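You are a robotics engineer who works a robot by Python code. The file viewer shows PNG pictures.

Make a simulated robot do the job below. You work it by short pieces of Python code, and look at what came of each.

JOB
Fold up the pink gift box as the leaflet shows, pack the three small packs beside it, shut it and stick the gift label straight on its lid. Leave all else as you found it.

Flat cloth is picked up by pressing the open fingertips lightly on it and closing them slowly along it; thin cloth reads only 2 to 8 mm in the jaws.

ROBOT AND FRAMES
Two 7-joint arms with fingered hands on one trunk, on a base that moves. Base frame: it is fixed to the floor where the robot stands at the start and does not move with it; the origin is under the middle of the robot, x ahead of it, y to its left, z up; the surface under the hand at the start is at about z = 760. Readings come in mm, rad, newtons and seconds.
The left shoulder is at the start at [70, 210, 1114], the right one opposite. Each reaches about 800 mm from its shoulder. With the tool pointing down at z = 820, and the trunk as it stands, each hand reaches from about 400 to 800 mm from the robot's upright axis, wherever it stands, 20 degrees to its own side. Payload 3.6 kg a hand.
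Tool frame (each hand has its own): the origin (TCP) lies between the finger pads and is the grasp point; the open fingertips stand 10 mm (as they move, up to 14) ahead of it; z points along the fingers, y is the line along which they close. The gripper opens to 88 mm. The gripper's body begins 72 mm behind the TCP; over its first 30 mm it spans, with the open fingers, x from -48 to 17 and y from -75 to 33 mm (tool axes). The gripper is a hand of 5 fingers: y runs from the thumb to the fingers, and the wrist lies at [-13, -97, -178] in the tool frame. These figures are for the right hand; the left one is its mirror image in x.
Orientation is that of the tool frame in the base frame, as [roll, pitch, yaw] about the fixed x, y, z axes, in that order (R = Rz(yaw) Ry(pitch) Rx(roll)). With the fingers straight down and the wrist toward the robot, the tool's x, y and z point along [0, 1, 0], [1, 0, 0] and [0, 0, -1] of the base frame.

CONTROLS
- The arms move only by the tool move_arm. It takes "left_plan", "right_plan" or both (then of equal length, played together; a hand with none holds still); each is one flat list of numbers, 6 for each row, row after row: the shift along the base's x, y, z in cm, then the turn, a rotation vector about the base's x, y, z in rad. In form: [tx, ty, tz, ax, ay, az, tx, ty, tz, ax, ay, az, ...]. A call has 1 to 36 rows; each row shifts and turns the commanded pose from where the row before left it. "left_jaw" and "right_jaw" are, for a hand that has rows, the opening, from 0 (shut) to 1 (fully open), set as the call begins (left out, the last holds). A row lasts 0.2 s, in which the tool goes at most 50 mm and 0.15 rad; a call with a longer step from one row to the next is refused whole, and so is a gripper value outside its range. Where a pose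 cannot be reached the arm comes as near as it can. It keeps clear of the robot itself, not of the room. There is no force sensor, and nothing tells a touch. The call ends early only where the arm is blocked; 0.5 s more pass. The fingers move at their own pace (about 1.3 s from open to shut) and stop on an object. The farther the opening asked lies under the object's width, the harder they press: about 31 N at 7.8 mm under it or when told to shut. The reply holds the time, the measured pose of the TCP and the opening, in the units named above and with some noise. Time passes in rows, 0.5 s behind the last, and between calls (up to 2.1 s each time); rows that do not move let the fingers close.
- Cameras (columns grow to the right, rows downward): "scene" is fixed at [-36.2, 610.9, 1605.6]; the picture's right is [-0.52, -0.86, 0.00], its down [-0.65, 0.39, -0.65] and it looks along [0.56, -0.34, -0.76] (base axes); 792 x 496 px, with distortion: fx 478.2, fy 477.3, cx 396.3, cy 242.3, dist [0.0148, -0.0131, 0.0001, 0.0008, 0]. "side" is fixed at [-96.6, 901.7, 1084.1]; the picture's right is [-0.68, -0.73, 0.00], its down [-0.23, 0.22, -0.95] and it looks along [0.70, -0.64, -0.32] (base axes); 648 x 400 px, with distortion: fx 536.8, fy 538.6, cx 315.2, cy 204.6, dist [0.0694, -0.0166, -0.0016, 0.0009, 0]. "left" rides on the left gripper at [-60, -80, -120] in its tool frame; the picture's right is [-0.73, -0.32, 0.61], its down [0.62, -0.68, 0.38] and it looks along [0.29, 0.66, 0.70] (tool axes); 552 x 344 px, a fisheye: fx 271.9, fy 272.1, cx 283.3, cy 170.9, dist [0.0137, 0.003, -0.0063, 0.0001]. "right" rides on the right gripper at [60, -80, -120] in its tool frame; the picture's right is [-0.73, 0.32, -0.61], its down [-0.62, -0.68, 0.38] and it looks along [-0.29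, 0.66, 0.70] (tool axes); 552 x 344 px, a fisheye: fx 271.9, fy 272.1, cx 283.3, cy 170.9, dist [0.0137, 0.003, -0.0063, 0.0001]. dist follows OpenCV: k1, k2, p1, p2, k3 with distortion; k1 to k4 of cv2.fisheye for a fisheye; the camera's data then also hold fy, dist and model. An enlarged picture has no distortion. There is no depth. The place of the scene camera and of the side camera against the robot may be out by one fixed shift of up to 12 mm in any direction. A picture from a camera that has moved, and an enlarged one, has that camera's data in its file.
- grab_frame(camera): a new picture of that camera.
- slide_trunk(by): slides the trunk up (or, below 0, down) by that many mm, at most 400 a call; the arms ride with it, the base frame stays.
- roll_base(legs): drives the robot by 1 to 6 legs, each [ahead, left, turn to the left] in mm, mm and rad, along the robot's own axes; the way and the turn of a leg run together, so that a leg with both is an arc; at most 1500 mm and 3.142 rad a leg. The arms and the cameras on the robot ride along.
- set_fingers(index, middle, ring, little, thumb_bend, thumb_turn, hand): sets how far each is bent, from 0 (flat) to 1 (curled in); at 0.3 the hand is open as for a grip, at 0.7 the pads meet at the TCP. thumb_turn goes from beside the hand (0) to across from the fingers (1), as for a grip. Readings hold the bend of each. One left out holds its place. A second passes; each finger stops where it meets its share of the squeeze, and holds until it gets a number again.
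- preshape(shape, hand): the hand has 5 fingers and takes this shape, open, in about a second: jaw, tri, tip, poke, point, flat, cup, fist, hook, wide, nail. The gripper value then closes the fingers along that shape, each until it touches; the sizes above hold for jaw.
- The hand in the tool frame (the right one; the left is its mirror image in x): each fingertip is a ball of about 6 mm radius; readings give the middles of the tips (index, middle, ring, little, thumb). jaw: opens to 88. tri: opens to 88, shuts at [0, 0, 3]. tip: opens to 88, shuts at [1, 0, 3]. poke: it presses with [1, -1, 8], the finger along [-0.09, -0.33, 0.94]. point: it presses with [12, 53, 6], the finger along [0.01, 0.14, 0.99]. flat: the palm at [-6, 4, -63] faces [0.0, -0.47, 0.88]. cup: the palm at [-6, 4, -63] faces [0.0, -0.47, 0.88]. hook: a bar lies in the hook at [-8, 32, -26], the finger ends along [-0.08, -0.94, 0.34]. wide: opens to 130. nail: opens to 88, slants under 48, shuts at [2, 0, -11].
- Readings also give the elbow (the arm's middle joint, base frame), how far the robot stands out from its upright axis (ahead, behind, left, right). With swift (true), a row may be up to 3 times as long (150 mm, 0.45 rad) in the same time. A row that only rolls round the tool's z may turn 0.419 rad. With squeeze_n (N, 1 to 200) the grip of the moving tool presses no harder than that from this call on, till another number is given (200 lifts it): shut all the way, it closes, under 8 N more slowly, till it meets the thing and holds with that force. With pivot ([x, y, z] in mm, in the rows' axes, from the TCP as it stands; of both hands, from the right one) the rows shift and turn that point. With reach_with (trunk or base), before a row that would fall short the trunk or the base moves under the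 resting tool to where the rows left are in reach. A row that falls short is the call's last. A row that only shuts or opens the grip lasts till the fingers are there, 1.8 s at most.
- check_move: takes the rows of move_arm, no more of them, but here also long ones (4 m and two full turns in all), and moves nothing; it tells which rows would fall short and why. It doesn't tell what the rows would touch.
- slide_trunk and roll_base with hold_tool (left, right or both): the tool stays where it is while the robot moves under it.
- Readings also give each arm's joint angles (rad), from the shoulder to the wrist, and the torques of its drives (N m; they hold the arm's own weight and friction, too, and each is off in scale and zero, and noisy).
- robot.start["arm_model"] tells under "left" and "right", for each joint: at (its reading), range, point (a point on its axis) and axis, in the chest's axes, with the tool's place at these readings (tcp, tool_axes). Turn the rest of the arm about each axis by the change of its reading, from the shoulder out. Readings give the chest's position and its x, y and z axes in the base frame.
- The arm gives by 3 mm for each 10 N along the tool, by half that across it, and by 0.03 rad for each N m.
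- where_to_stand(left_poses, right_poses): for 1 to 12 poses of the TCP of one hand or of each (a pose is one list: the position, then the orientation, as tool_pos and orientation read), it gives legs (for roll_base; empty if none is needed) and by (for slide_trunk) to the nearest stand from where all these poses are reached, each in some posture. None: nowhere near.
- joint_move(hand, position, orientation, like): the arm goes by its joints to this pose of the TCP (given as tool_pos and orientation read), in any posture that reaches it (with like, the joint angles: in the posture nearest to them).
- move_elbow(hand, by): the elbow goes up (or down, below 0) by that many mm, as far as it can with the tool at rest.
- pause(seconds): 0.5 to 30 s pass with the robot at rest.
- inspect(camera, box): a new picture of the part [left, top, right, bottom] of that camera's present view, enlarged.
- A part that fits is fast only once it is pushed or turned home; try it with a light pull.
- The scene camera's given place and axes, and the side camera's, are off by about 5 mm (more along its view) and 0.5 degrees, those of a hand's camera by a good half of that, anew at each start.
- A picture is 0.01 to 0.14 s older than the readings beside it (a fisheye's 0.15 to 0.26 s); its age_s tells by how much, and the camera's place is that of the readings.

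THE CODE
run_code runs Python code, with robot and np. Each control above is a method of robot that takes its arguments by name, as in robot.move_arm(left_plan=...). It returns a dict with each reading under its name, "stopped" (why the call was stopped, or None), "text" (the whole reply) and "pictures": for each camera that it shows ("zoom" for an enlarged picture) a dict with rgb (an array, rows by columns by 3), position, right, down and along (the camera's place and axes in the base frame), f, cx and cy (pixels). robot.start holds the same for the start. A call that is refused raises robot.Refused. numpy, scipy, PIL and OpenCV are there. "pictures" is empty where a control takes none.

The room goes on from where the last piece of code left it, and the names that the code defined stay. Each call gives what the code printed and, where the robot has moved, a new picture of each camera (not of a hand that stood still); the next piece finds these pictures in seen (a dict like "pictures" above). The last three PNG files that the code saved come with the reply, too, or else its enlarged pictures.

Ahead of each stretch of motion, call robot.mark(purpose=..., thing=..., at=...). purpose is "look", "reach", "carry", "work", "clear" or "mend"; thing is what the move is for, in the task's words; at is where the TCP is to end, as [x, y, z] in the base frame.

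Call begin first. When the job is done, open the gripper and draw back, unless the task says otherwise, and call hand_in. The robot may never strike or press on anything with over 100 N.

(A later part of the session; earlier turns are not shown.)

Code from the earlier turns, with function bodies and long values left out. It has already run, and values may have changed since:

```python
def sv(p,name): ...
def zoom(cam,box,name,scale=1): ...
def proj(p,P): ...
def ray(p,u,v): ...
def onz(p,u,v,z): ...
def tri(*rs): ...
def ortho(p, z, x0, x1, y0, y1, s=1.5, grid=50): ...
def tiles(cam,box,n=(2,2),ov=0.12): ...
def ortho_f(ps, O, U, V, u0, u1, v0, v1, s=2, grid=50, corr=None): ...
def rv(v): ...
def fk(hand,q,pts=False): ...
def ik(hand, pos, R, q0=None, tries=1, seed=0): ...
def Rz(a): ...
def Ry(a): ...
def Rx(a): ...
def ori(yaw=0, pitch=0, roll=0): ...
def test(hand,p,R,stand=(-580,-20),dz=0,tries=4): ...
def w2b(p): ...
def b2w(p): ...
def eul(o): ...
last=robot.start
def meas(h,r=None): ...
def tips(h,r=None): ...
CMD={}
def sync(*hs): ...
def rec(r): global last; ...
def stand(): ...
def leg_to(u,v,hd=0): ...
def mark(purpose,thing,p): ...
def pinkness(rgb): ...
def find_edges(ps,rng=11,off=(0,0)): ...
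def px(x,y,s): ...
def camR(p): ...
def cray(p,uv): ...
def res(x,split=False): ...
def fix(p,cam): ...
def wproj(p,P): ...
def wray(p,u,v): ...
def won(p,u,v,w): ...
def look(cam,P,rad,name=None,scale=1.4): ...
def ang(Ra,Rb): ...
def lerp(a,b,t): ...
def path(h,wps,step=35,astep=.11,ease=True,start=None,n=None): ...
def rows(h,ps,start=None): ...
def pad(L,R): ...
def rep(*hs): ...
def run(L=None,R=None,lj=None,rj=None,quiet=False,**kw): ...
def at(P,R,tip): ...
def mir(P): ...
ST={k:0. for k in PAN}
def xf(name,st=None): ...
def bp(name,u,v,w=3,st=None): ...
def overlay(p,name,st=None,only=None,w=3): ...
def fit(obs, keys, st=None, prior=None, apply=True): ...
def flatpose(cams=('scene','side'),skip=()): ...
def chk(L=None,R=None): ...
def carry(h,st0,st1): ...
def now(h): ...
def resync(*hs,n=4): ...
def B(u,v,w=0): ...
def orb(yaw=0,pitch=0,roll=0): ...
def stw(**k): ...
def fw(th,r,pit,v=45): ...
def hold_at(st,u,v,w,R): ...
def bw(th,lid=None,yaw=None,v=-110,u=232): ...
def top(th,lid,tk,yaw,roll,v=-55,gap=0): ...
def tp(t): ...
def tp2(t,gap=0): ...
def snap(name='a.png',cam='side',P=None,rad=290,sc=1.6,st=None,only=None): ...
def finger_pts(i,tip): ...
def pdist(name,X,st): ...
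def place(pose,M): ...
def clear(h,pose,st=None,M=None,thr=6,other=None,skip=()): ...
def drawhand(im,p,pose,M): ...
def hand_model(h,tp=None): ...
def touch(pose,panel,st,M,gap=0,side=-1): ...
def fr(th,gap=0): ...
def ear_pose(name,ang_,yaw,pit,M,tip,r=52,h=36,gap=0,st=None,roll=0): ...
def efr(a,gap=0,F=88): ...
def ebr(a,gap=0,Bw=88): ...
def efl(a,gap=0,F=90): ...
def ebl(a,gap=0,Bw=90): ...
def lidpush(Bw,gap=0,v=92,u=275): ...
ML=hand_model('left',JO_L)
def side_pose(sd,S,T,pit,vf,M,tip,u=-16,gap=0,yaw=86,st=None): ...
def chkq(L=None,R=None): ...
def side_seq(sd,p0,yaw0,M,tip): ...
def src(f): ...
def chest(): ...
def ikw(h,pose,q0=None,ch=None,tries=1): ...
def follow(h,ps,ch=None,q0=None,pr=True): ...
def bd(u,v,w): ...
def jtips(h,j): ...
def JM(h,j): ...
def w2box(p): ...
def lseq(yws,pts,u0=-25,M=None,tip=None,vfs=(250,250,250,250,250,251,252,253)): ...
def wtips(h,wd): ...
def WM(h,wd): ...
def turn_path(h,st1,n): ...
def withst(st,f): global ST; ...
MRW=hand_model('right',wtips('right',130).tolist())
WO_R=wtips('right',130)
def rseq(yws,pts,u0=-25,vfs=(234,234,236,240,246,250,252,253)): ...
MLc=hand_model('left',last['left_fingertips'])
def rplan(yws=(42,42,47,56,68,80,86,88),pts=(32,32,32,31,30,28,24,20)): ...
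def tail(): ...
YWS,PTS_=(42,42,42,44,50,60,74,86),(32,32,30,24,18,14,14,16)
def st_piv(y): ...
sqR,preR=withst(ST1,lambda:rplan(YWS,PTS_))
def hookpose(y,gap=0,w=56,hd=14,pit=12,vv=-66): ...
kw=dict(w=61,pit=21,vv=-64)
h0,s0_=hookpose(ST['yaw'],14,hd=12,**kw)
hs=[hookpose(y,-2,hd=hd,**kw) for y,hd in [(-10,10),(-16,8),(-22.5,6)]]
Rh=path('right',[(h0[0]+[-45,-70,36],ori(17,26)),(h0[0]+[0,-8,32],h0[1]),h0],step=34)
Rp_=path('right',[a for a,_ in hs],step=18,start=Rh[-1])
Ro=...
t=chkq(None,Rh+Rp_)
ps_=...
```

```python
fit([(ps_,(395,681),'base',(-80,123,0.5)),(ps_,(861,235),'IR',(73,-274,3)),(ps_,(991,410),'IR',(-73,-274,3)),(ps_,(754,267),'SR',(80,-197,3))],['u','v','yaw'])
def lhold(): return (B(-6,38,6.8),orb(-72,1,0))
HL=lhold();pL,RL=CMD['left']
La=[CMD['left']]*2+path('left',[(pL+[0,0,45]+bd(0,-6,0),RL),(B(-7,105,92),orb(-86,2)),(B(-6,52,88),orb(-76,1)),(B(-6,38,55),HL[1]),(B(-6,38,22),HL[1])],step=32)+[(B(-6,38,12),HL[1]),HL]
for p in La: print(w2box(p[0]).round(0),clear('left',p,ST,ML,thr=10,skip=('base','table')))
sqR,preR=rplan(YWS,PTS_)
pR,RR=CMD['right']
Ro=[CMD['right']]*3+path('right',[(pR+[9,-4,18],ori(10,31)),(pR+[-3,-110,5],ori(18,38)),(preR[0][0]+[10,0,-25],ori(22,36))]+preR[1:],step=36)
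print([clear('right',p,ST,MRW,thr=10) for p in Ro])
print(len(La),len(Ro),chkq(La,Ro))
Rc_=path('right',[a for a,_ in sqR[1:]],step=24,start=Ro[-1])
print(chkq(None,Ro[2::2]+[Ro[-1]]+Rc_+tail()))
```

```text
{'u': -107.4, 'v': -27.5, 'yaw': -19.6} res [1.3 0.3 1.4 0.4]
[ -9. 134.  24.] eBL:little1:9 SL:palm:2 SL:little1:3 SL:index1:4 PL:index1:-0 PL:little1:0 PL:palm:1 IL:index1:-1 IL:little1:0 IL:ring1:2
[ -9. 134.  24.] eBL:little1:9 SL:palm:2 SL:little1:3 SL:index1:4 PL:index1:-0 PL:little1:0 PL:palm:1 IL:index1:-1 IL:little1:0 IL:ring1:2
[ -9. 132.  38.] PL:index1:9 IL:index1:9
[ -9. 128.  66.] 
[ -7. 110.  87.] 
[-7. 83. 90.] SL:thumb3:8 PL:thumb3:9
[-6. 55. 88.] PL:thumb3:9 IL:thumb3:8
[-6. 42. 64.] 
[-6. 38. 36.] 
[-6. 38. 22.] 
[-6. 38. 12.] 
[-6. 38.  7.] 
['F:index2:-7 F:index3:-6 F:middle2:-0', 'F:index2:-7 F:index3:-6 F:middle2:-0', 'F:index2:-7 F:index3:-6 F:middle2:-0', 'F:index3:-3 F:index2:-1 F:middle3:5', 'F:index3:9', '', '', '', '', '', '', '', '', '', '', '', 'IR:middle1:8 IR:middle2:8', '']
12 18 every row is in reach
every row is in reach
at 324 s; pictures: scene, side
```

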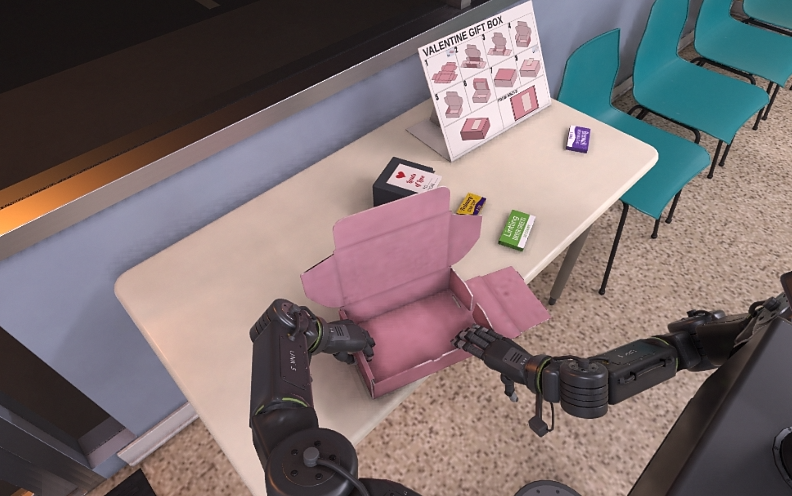

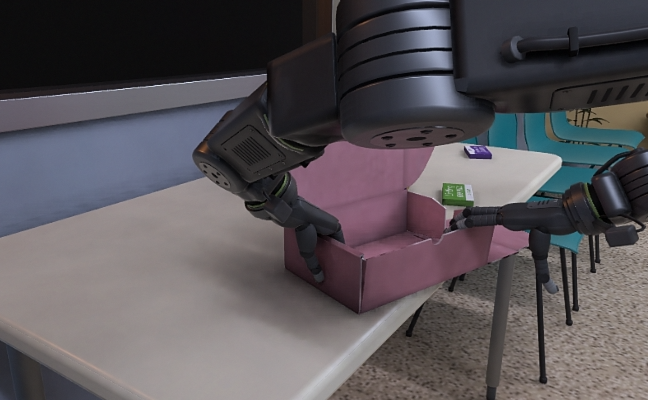

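```python
mark('clear','left side wall of the pink gift box',La[4][0])
r=run(La[:5]+[La[4]],Ro[:6],lj=88/130)
ps_=snap('a.png','scene',P=B(0,-60,60),rad=330,sc=1.6)
look('right',B(0,100,40),130,'b.png',1.4)
look('scene',B(0,115,40),110,'c.png',1.2)
```

```text
left pos [-79.3  80.1  87.5] err [-1.7  1.8  0.1] aerr [ 0.1  0.2 -0.1] w 88.9 q [ 1.57  0.46 -1.91  1.14 -0.71  1.11  1.65] tq [15.07, 0.1, 5.68, 0.11, 0.39, -0.08, 0.06]
   tips(tool) [[-5.3, 50.1, 1.8], [8.7, 50.1, 3.0], [23.4, 51.2, -0.9], [36.0, 48.0, -16.5], [-0.1, -49.7, 1.1]] bend [0.3, 0.3, 0.3, 0.3, 0.34, 0.97]
   tips(W) [[-98.8, 33.6, 87.4], [-85.4, 29.5, 86.2], [-71.6, 24.3, 90.1], [-58.4, 24.2, 105.5], [-65.1, 127.6, 84.8]]
right pos [-245.   -86.5   38.8] err [ 0.1  1.5 -1.5] aerr [-0.2  0.4  0.2] w 130.1 q [-0.    0.71 -0.94  2.39 -0.64 -1.08  1.13] tq [3.88, 2.65, 2.68, 3.78, -0.45, 0.49, 0.09]
   tips(tool) [[5.2, 70.4, -11.8], [-8.5, 70.8, -10.8], [-22.5, 70.7, -13.1], [-39.5, 66.9, -33.1], [0.2, -70.6, -13.4]] bend [0.13, 0.15, 0.12, 0.0, 0.0, 1.0]
   tips(W) [[-193.9, -70.3, 86.3], [-190.2, -83.5, 85.7], [-188.6, -97.5, 87.6], [-198.6, -117.0, 102.5], [-310.4, -100.2, 12.6]]
at 328 s; pictures: scene, right, left, side, a.png, b.png, c.png
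```

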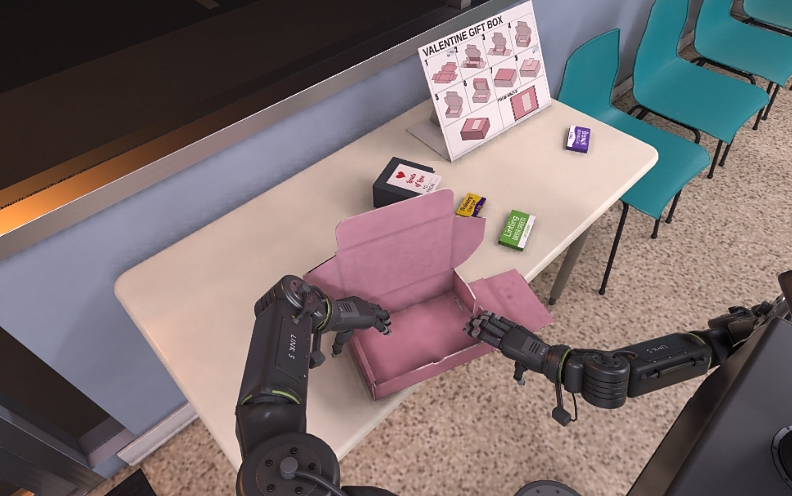

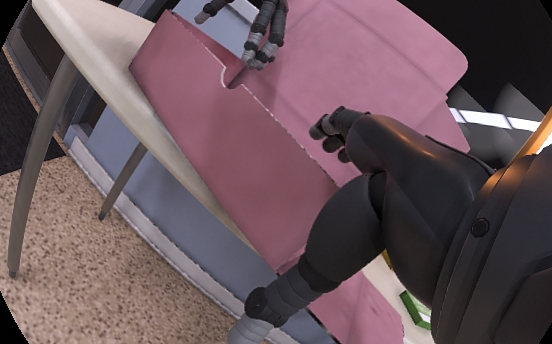

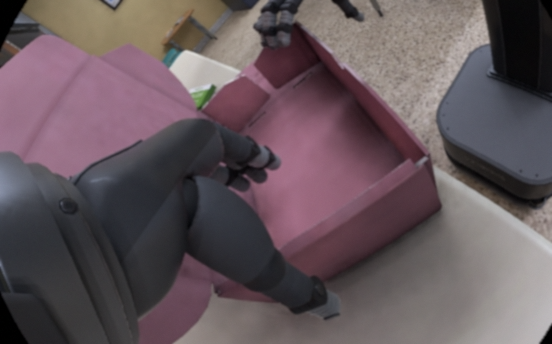

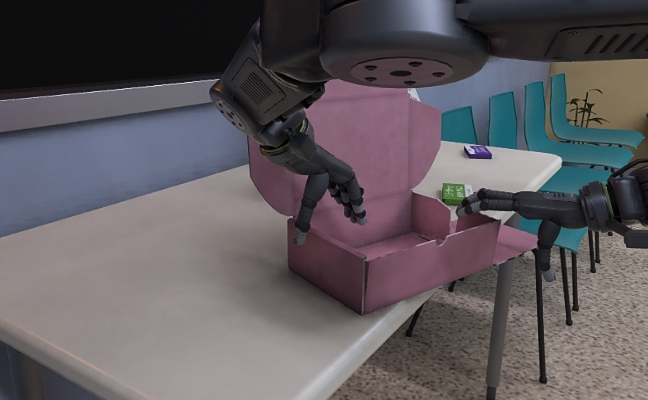

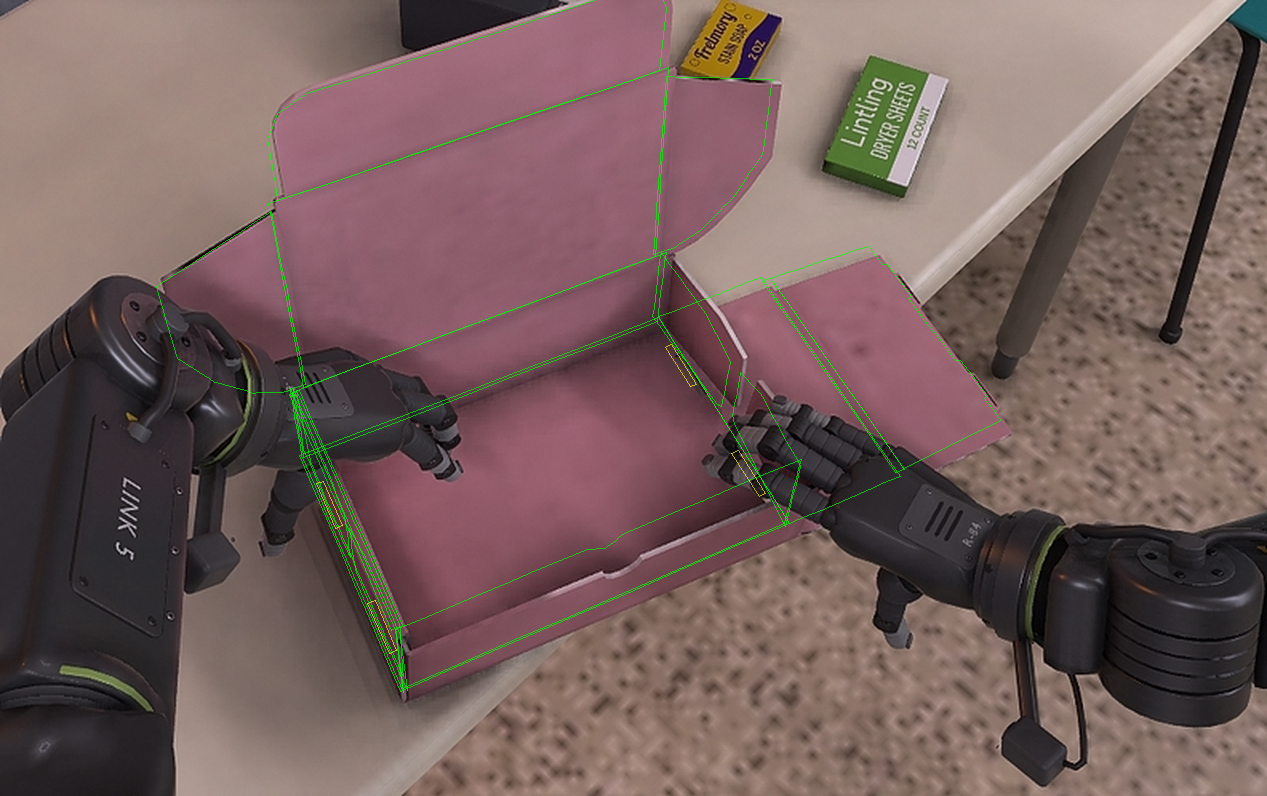

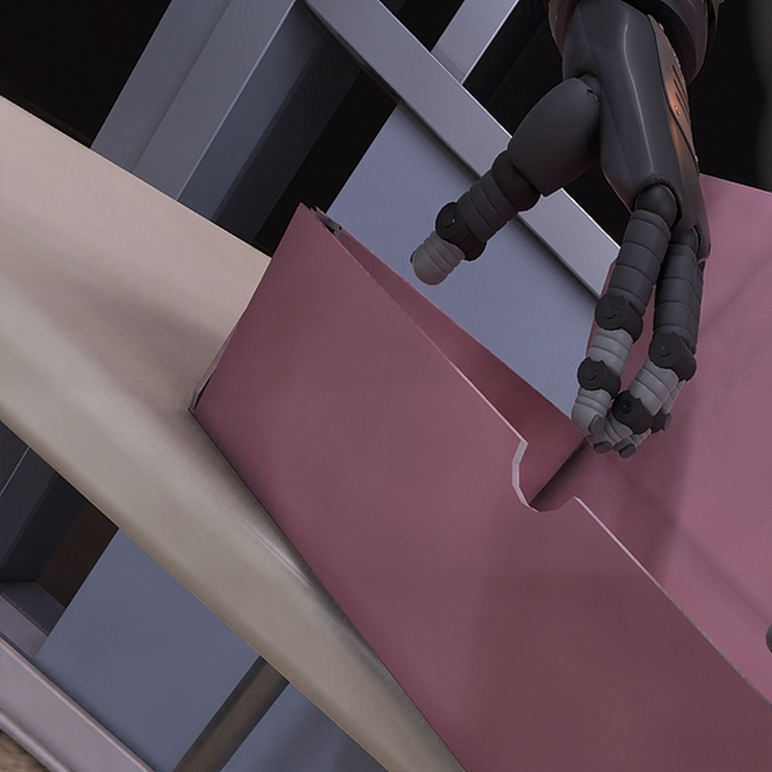

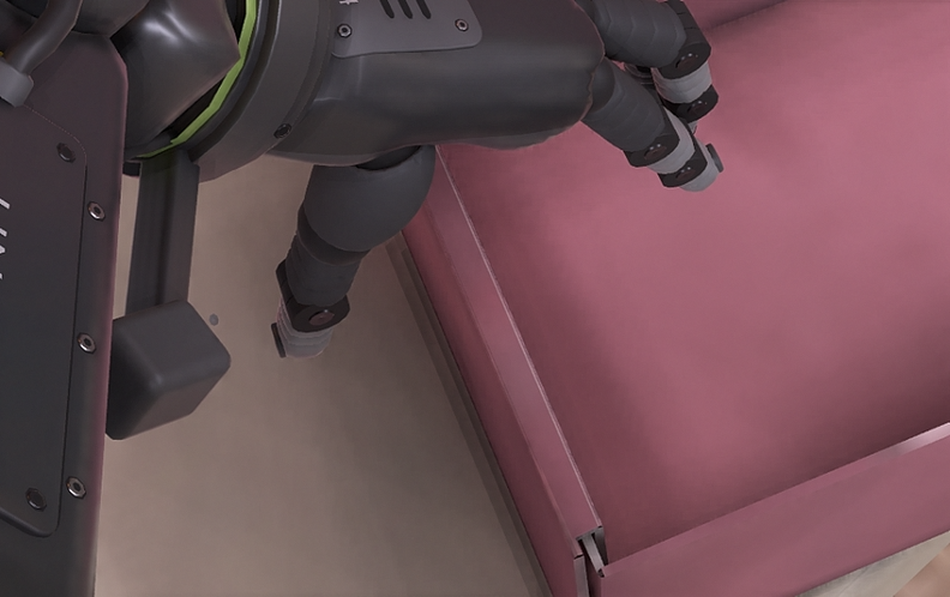

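```python
fit([(ps_,(405,700),'base',(-80,123,0.5)),(ps_,(879,256),'IR',(73,-274,3)),(ps_,(1011,434),'IR',(-73,-274,3)),(ps_,(773,285),'SR',(80,-197,3))],['u','v','yaw'])
fit([(ps_,(606,572),'F',(-151,11,1.5)),(ps_,(641,555),'F',(-151,-11,1.5)),(ps_,(745,357),'eBR',(134,-196,1.5)),(ps_,(760,382),'eFR',(-132,-194.7,1.5)),(ps_,(672,256),'B',(152,-119.5,1.5))],['F','B','eBR','eFR'])
fit([(ps_,(780,83),'wR',(277,-176,1.5)),(ps_,(162,278),'wL',(277,176,1.5)),(ps_,(274,200),'lid',(305.5,112.5,0))],['lid','wR','wL'])
overlay(ps_,'a.png')
resync('left','right',n=1)
HL=lhold()
La=path('left',[(B(-6,52,89),orb(-76,1)),(B(-6,38,55),HL[1]),(B(-6,38,22),HL[1])],step=32)+[(B(-6,38,12),HL[1]),HL]
print([clear('left',p,ST,ML,thr=8,skip=('base','table')) for p in La])
sqR,preR=rplan(YWS,PTS_)
Ro=path('right',[(np.array([-256,-170,30.]),ori(18,38)),(preR[0][0]+[10,0,-25],ori(22,36))]+preR[1:],step=36)
print([clear('right',p,ST,MRW,thr=10) for p in Ro])
t=chkq(La,Ro);print(len(La),len(Ro),t)
Rc_=path('right',[a for a,_ in sqR[1:]],step=24,start=Ro[-1])
print(chkq(None,Ro+Rc_+tail()))
```

```text
{'u': -113.6, 'v': -27.5, 'yaw': -20.3} res [1.3 0.9 1.2 0.6]
{'F': 84.7, 'B': 86.6, 'eBR': 83.2, 'eFR': 83.4} res [2.4 1.5 1.  0.6 1.8]
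{'lid': 0.0, 'wR': 6.1, 'wL': -0.9} res [0.6 0.6 0.1]
['', 'SL:thumb3:3 PL:thumb3:2 IL:thumb3:5', '', '', '', '', '', '']
['', 'eFR:middle3:7 eFR:index3:10', '', '', '', '', '', '', '', '', '', 'IR:middle1:9 IR:middle2:9', '']
8 13 every row is in reach
every row is in reach
at 328 s; pictures: scene, side, a.png
```

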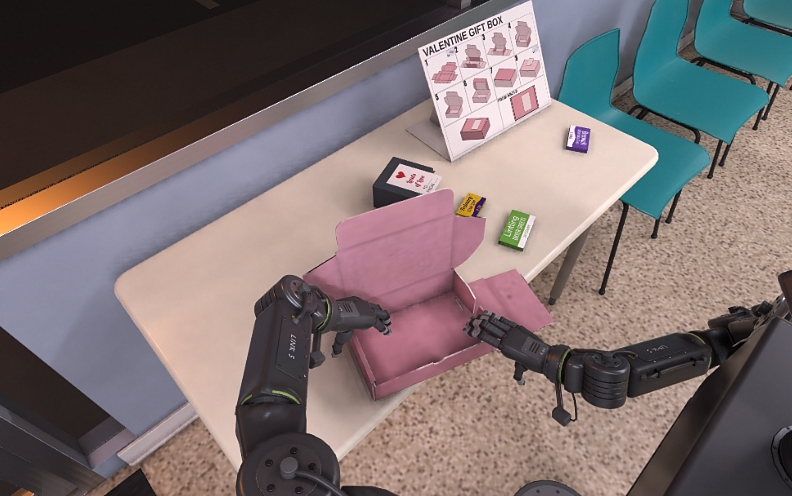

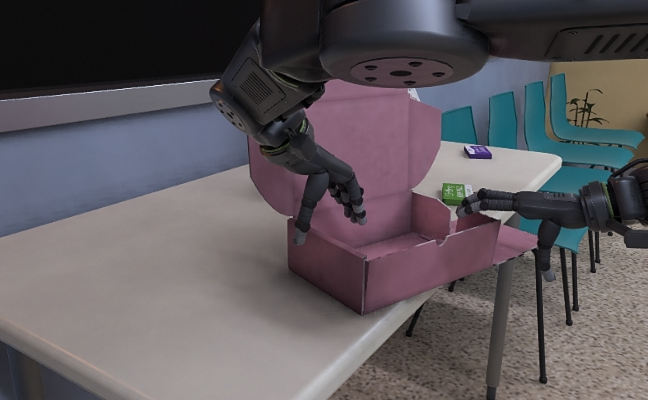

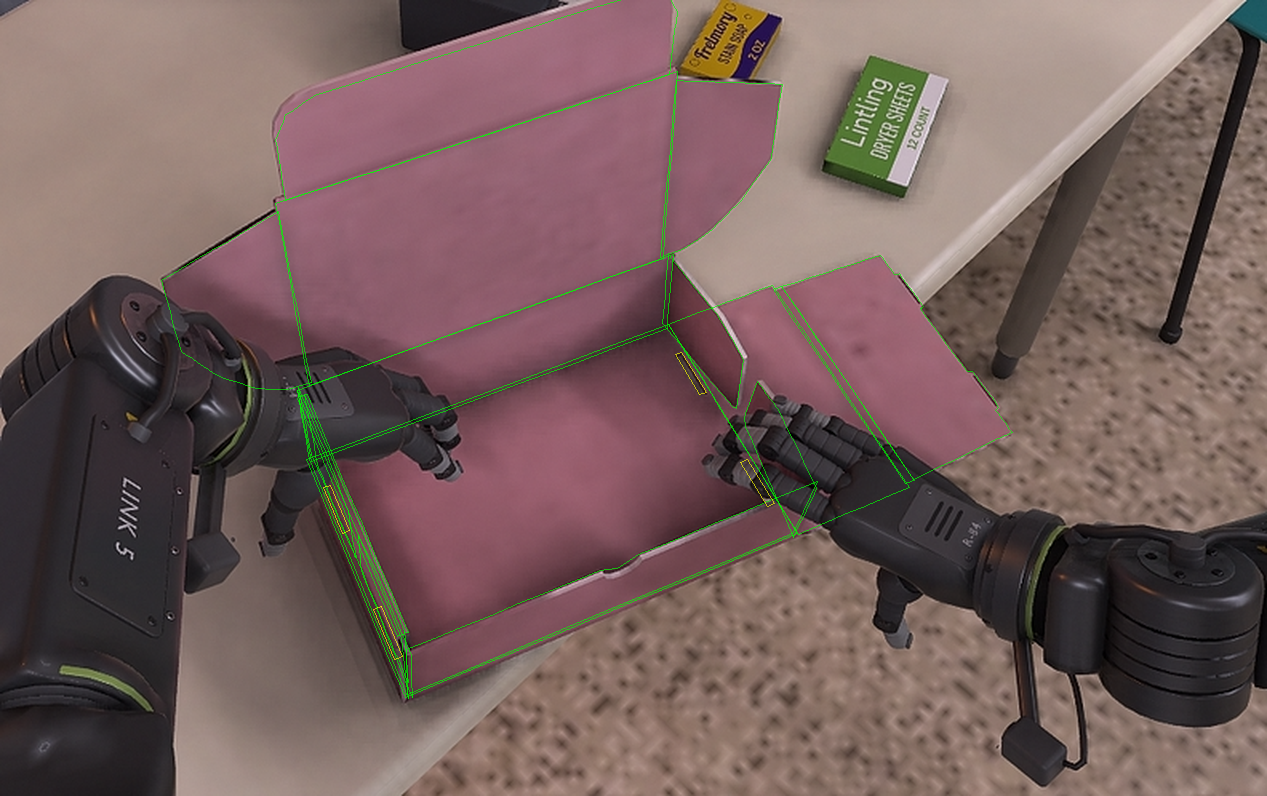

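```python
La=path('left',[(B(-7,85,96),orb(-82,2)),(B(-6,50,93),orb(-76,1)),(B(-6,38,55),HL[1]),(B(-6,38,22),HL[1])],step=30)+[(B(-6,38,12),HL[1]),HL]
print([clear('left',p,ST,ML,thr=8,skip=('base','table')) for p in La])
Ro=path('right',[(np.array([-256,-170,36.]),ori(18,38)),(preR[0][0]+[10,0,-25],ori(22,36))]+preR[1:],step=36)
t=chkq(La,Ro);print(t)
if 'every' in t:
    mark('reach','right side flap of the pink gift box',Ro[-1][0])
    r=run(La,Ro)
    ps_=snap('a.png','scene',P=B(0,-100,30),rad=300,sc=1.5)
```

```text
['', '', '', '', '', '', '', '']
every row is in reach
left pos [-104.6    8.1    9.8] err [ 1.4 -2.1  3. ] aerr [-0.5 -0.4  0. ] w 86.0 q [ 1.48  0.37 -2.01  1.28 -0.81  0.67  1.96] tq [7.58, -0.16, 0.99, 0.51, -0.57, 0.17, -0.05]
   tips(tool) [[-5.3, 48.7, 2.9], [8.7, 50.1, 3.0], [23.4, 51.2, -0.9], [36.0, 48.0, -16.5], [-0.1, -49.7, 1.1]] bend [0.33, 0.3, 0.3, 0.3, 0.3, 0.97]
   tips(W) [[-111.9, -40.4, 8.2], [-98.0, -42.3, 8.2], [-83.4, -43.9, 12.3], [-70.7, -40.8, 27.8], [-102.7, 57.8, 7.4]]
right pos [-276.3 -257.2  -91. ] err [-1.2  0.2 -2.5] aerr [ 0.4 -0.2 -0.1] w 130.1 q [-0.38  1.1  -0.67  1.92 -1.56 -0.48  2.33] tq [1.54, 6.63, 3.2, 2.63, -0.1, -0.39, 0.01]
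   tips(tool) [[5.2, 70.4, -11.8], [-8.5, 70.8, -10.8], [-22.5, 70.7, -13.1], [-39.5, 66.9, -33.1], [0.2, -70.6, -13.4]] bend [0.13, 0.15, 0.12, 0.0, 0.0, 1.0]
   tips(W) [[-228.6, -233.0, -43.3], [-222.8, -245.5, -44.0], [-218.9, -259.0, -42.2], [-225.5, -280.0, -27.5], [-338.5, -281.4, -117.4]]
at 331 s; pictures: scene, right, left, side, a.png
```

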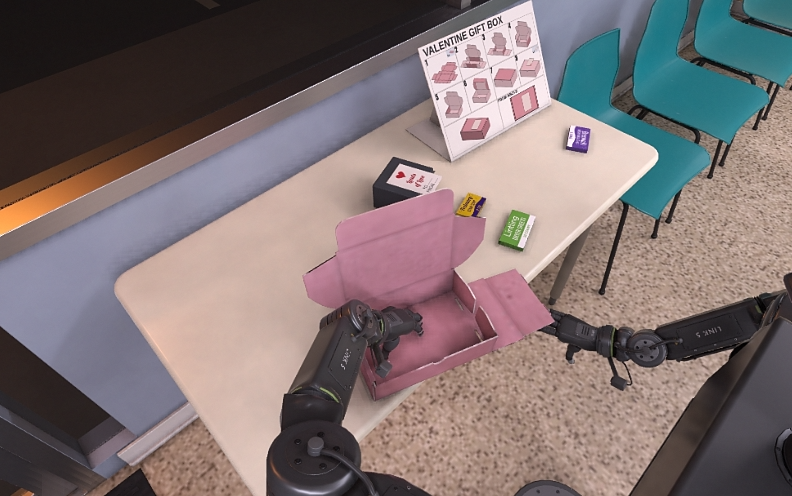

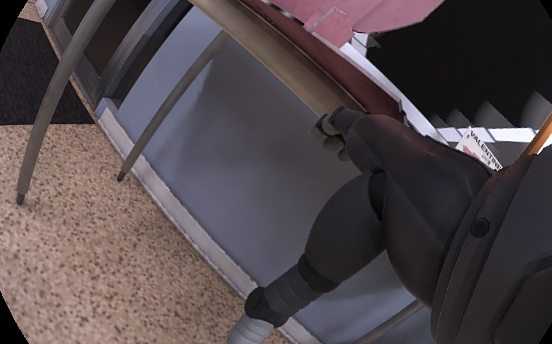

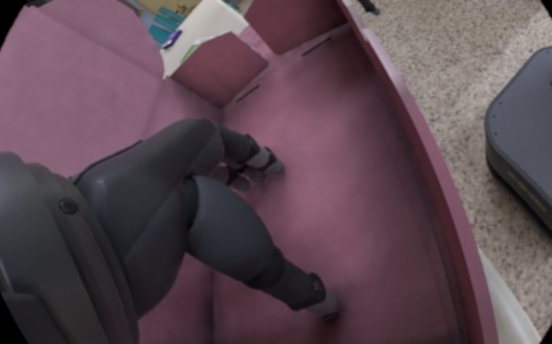

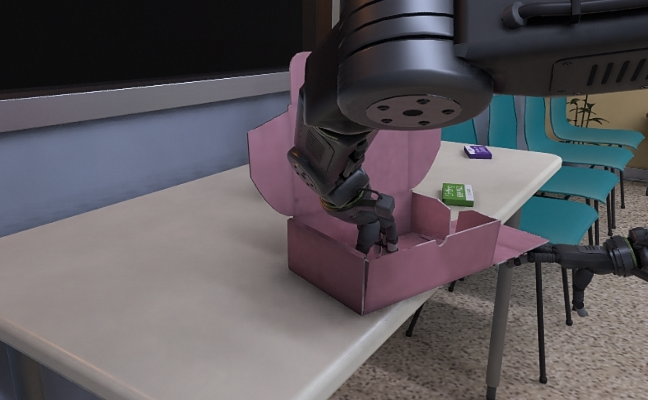

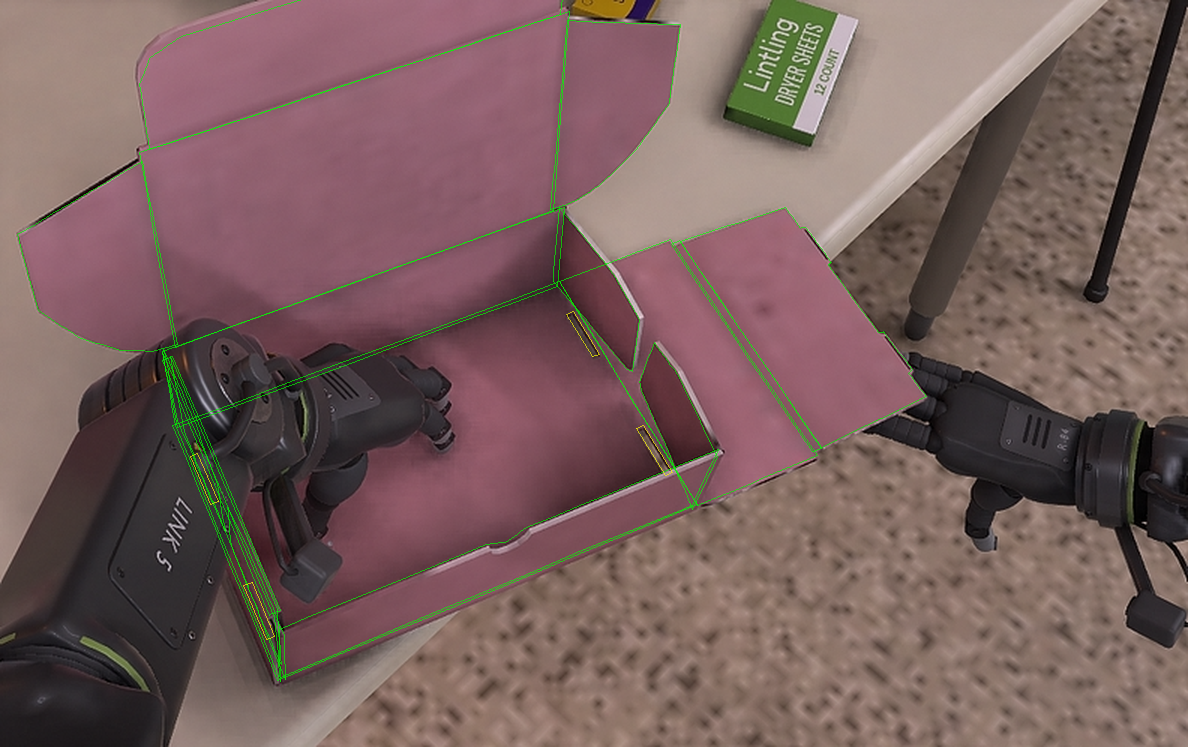

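```python
sqR,_=rplan((42,42,47,56,68,80,86,88),(32,32,32,31,30,28,24,20))
Rc_=path('right',[a for a,_ in sqR[1:]],step=22)
t=chkq(None,Rc_+tail());print(t)
if 'every' not in t:
    sqR,_=rplan(YWS,PTS_);Rc_=path('right',[a for a,_ in sqR[1:]],step=22);t=chkq(None,Rc_+tail());print('B',t)
print([clear('right',p,s,MRW,skip=('IR',),other=(HL,ML)) for p,s in sqR])
if 'every' in t:
    mark('work','right side wall of the pink gift box',Rc_[-1][0])
    r=run([(B(-6,38,5.6),HL[1])],Rc_)
    s1=stw(SR=88,PR=7,IR=7)
    snap('a.png','scene',P=B(0,-80,70),rad=240,sc=1.4,st=s1)
    snap('b.png','left',P=B(0,-110,70),rad=130,sc=1.4,st=s1)
```

```text
every row is in reach
['', '', '', '', '', '', '', '']
left pos [-104.6    8.2    9.6] err [ 1.4 -2.   4. ] aerr [-0.8 -0.5  0. ] w 86.2 q [ 1.48  0.38 -2.01  1.28 -0.81  0.67  1.96] tq [7.22, -0.57, 0.5, 0.22, -0.66, 0.42, -0.06]
   tips(tool) [[-5.3, 48.7, 2.9], [9.0, 50.8, 2.1], [23.4, 51.2, -0.9], [36.0, 48.0, -16.5], [-0.1, -49.7, 1.1]] bend [0.31, 0.3, 0.3, 0.3, 0.04, 0.98]
   tips(W) [[-111.9, -40.3, 8.2], [-97.7, -42.9, 9.2], [-83.4, -43.8, 12.3], [-70.8, -40.7, 27.9], [-102.7, 57.8, 7.0]]
right pos [-187.6 -197.5   98.6] err [ 0.1 -2.4 -0.1] aerr [ 0.2 -0.2 -0. ] w 130.0 q [ 0.28  1.09 -0.43  2.   -1.37  0.87  2.32] tq [7.49, 6.59, 5.17, 1.34, 0.43, -0.47, 0.1]
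   tips(tool) [[4.3, 71.1, -13.0], [-10.1, 71.3, -12.8], [-22.5, 70.7, -13.1], [-39.5, 66.9, -33.1], [0.2, -70.6, -13.4]] bend [0.12, 0.15, 0.12, 0.0, 0.0, 1.0]
   tips(W) [[-168.0, -138.3, 135.5], [-154.6, -143.6, 135.4], [-143.4, -148.9, 135.5], [-131.7, -165.1, 153.0], [-214.8, -263.0, 86.7]]
at 335 s; pictures: scene, right, side, a.png, b.png
```

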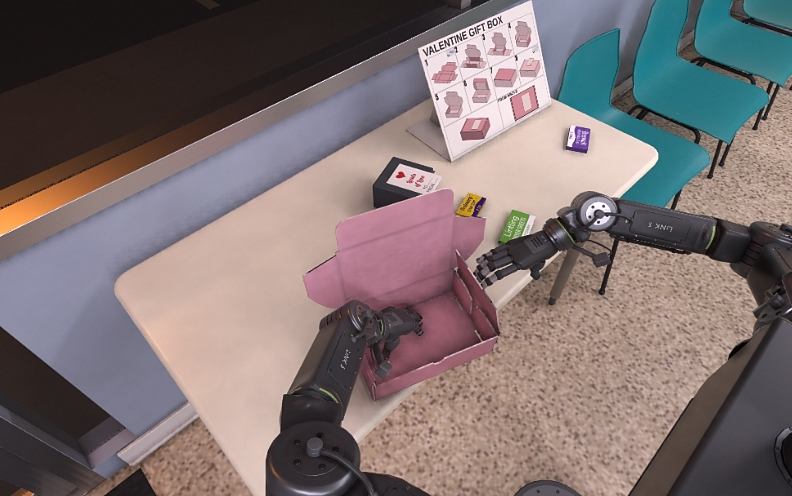

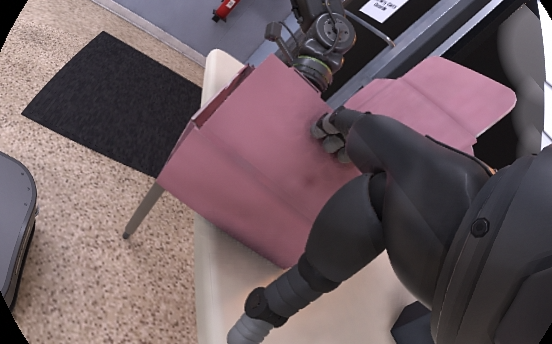

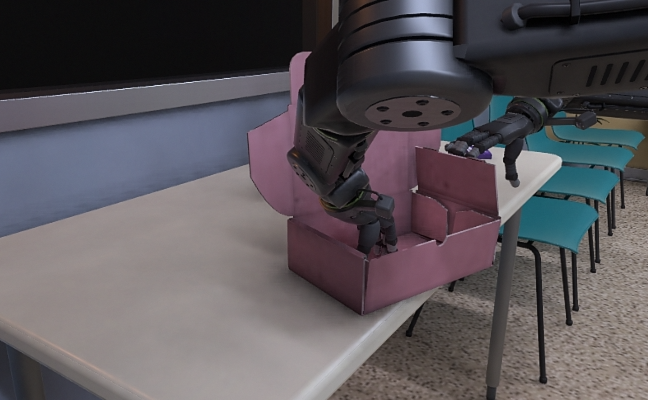

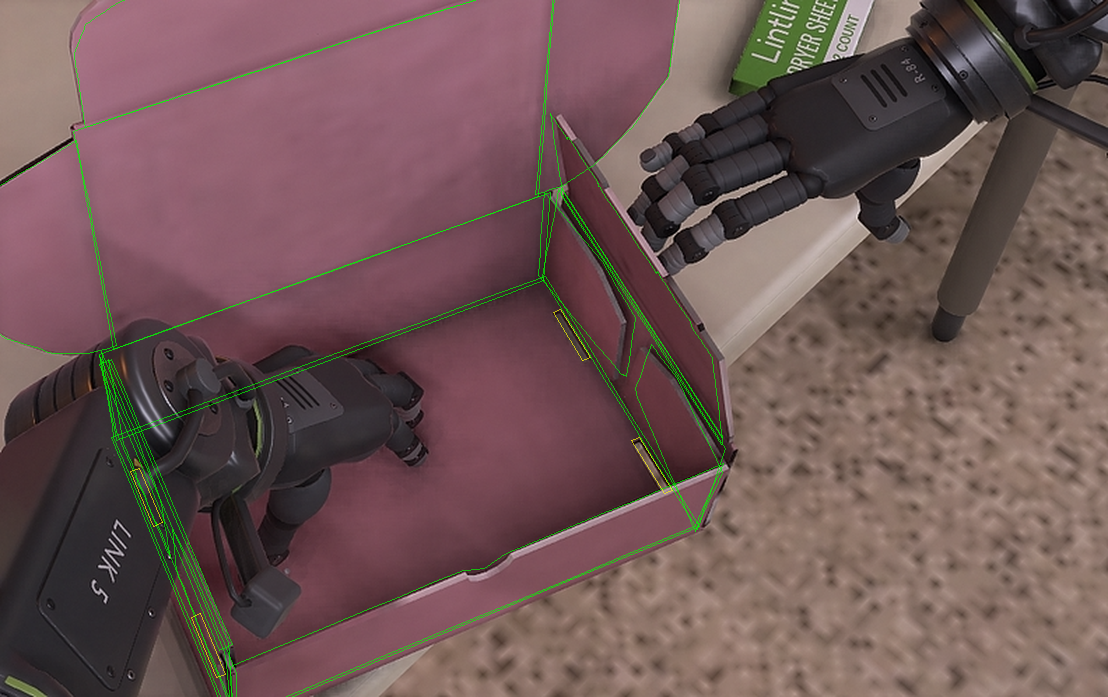

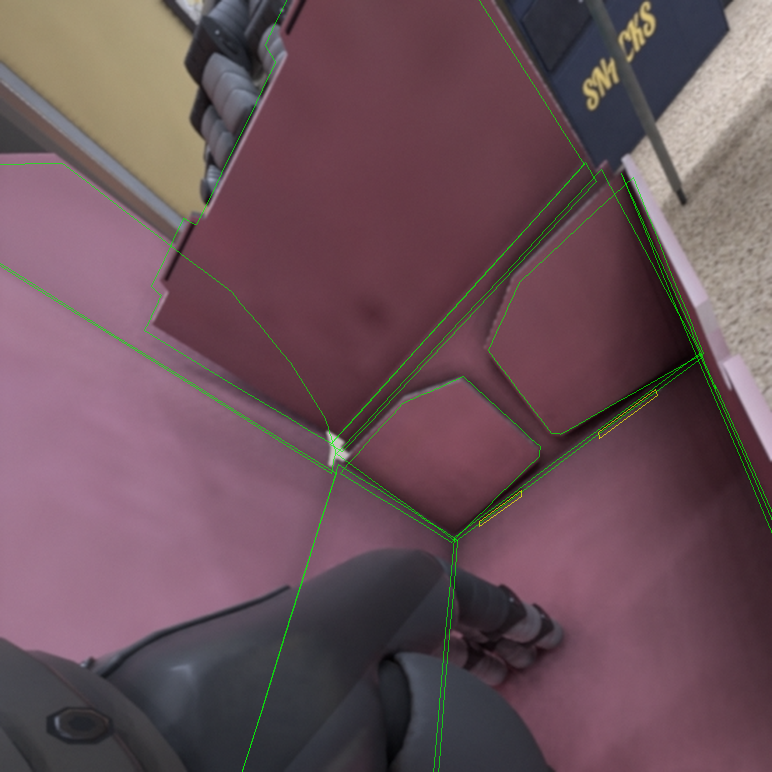

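```python
ro=[side_pose('R',90,T,pit,vf,WM('right',wd),wtips('right',wd)[1],u=2,yaw=89) for T,pit,vf,wd in [(14,20,250,112),(22,19,250,96),(32,18,250,82),(43,17,251,69),(55,16,252,62),(66,15,253,62),(77,14,254,62),(88,13,255,62)]]
Rd=[a for a,_ in ro]+[(B(-7,-100,w),orb(89,p)) for w,p in [(76,11),(64,9),(54,7),(48,6)]]
Re=[(B(-7,-v,w),orb(89,p)) for v,w,p in [(107,43,5),(113,38,4),(118,33,3),(122,29,2),(125,26,2),(127,25,2),(128,25,2),(128,25,2)]]
M62R=WM('right',62)
print([clear('right',p,stw(SR=90,PR=60,IR=60),M62R,other=(HL,ML),skip=('IR','PR'),thr=3) for p in Rd])
t=chkq(None,Rd+Re);print(t)
if 'every' in t:
    mark('work','right inner flap of the pink gift box',Re[-1][0])
    r=run(None,Rd,rj=62/130,squeeze_n=200)
    s1=stw(SR=90,PR=61,IR=61)
    snap('a.png','scene',P=B(0,-80,50),rad=200,sc=1.3,st=s1)
```

```text
['', '', '', '', '', '', '', '', 'eFR:thumb3:1', 'eFR:thumb3:0', 'eFR:thumb3:0', 'eFR:thumb3:1']
every row is in reach
right pos [-155.3 -120.6   49.4] err [-0.3 -1.8  1.4] aerr [ 0.4 -0.1  0. ] w 60.8 q [ 0.61  0.78 -0.77  1.87 -1.83  1.07  2.65] tq [8.06, 3.01, 4.07, 1.82, 0.12, -0.05, 0.09]
   tips(tool) [[4.8, 37.6, 3.2], [-8.8, 38.2, 3.5], [-22.4, 37.7, -0.3], [-36.1, 39.8, -11.1], [-0.2, -38.0, 2.1]] bend [0.42, 0.41, 0.42, 0.41, 0.43, 0.99]
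   tips(W) [[-146.0, -83.8, 50.4], [-133.1, -88.1, 50.2], [-120.8, -93.9, 53.9], [-107.7, -98.1, 64.9], [-168.7, -155.7, 43.1]]
at 338 s; pictures: scene, right, side, a.png
```

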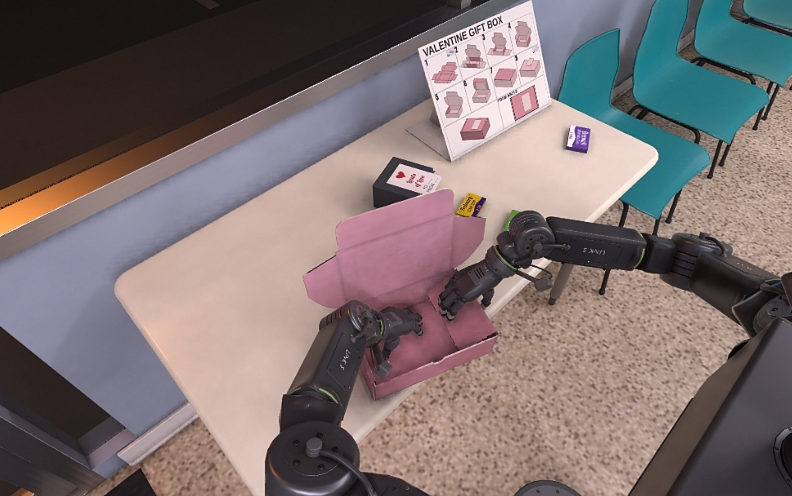

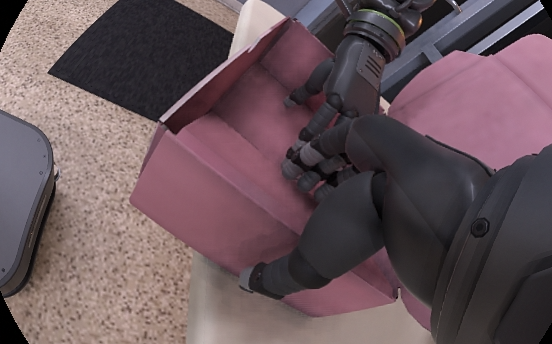

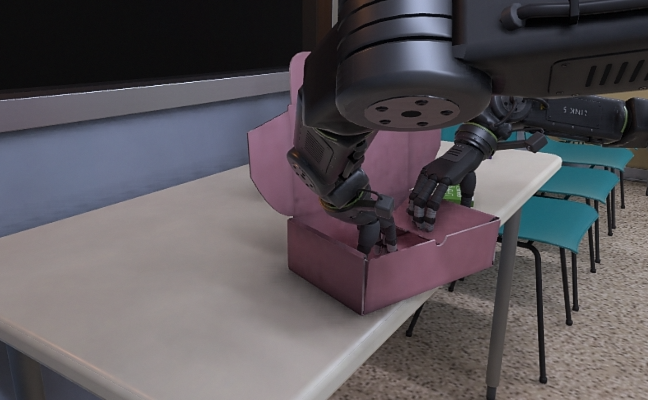

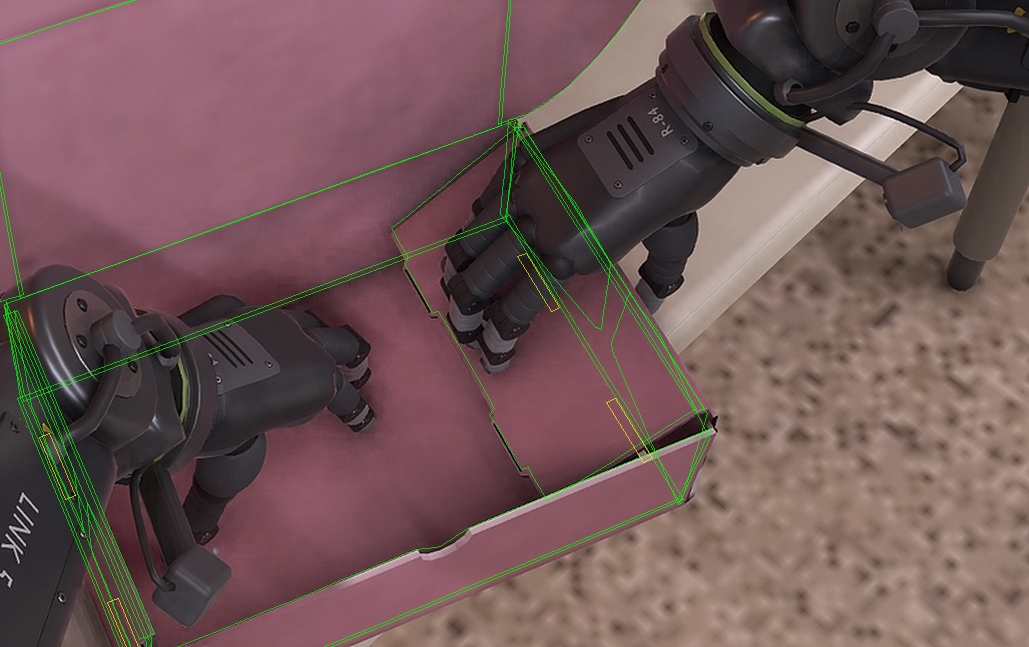

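```python
r=run(None,Re,rj=0)
if last['right_grip_width']>17:
    r=run(None,[CMD['right']],rj=0)
look('scene',B(0,-112,15),100,'a.png',1.3)
look('left',B(0,-112,8),70,'b.png',1.5)
```

```text
right pos [-165.6 -146.8   26.3] err [-0.9 -1.7  1.3] aerr [ 0.3 -0.   0.2] w 46.4 q [ 0.57  0.83 -0.78  1.87 -1.84  1.08  2.62] tq [7.78, 5.65, 4.2, 0.98, 0.03, 0.47, 0.14]
   tips(tool) [[4.9, 40.7, 4.3], [-9.6, 39.0, 4.4], [-22.8, 36.2, 0.4], [-35.9, 31.6, -11.1], [0.7, -16.9, 2.9]] bend [0.38, 0.4, 0.44, 0.5, 0.62, 1.0]
   tips(W) [[-155.4, -106.9, 23.7], [-142.5, -113.7, 23.5], [-131.2, -121.3, 27.4], [-120.8, -130.7, 38.6], [-172.3, -162.2, 22.7]]
right pos [-165.8 -146.8   26.1] err [-1.1 -1.8  1.1] aerr [ 0.3 -0.   0.1] w 34.2 q [ 0.57  0.83 -0.78  1.87 -1.84  1.08  2.62] tq [7.18, 5.63, 4.07, 0.81, 0.06, 0.56, 0.15]
   tips(tool) [[4.9, 40.7, 4.3], [-9.6, 39.0, 4.4], [-22.8, 36.2, 0.4], [-35.9, 31.6, -11.1], [-0.2, -6.8, 3.1]] bend [0.38, 0.4, 0.43, 0.49, 0.75, 1.0]
   tips(W) [[-155.5, -107.0, 23.5], [-142.6, -113.8, 23.3], [-131.4, -121.4, 27.2], [-121.0, -130.9, 38.4], [-168.0, -153.1, 22.8]]
at 342 s; pictures: scene, right, side, a.png, b.png
```

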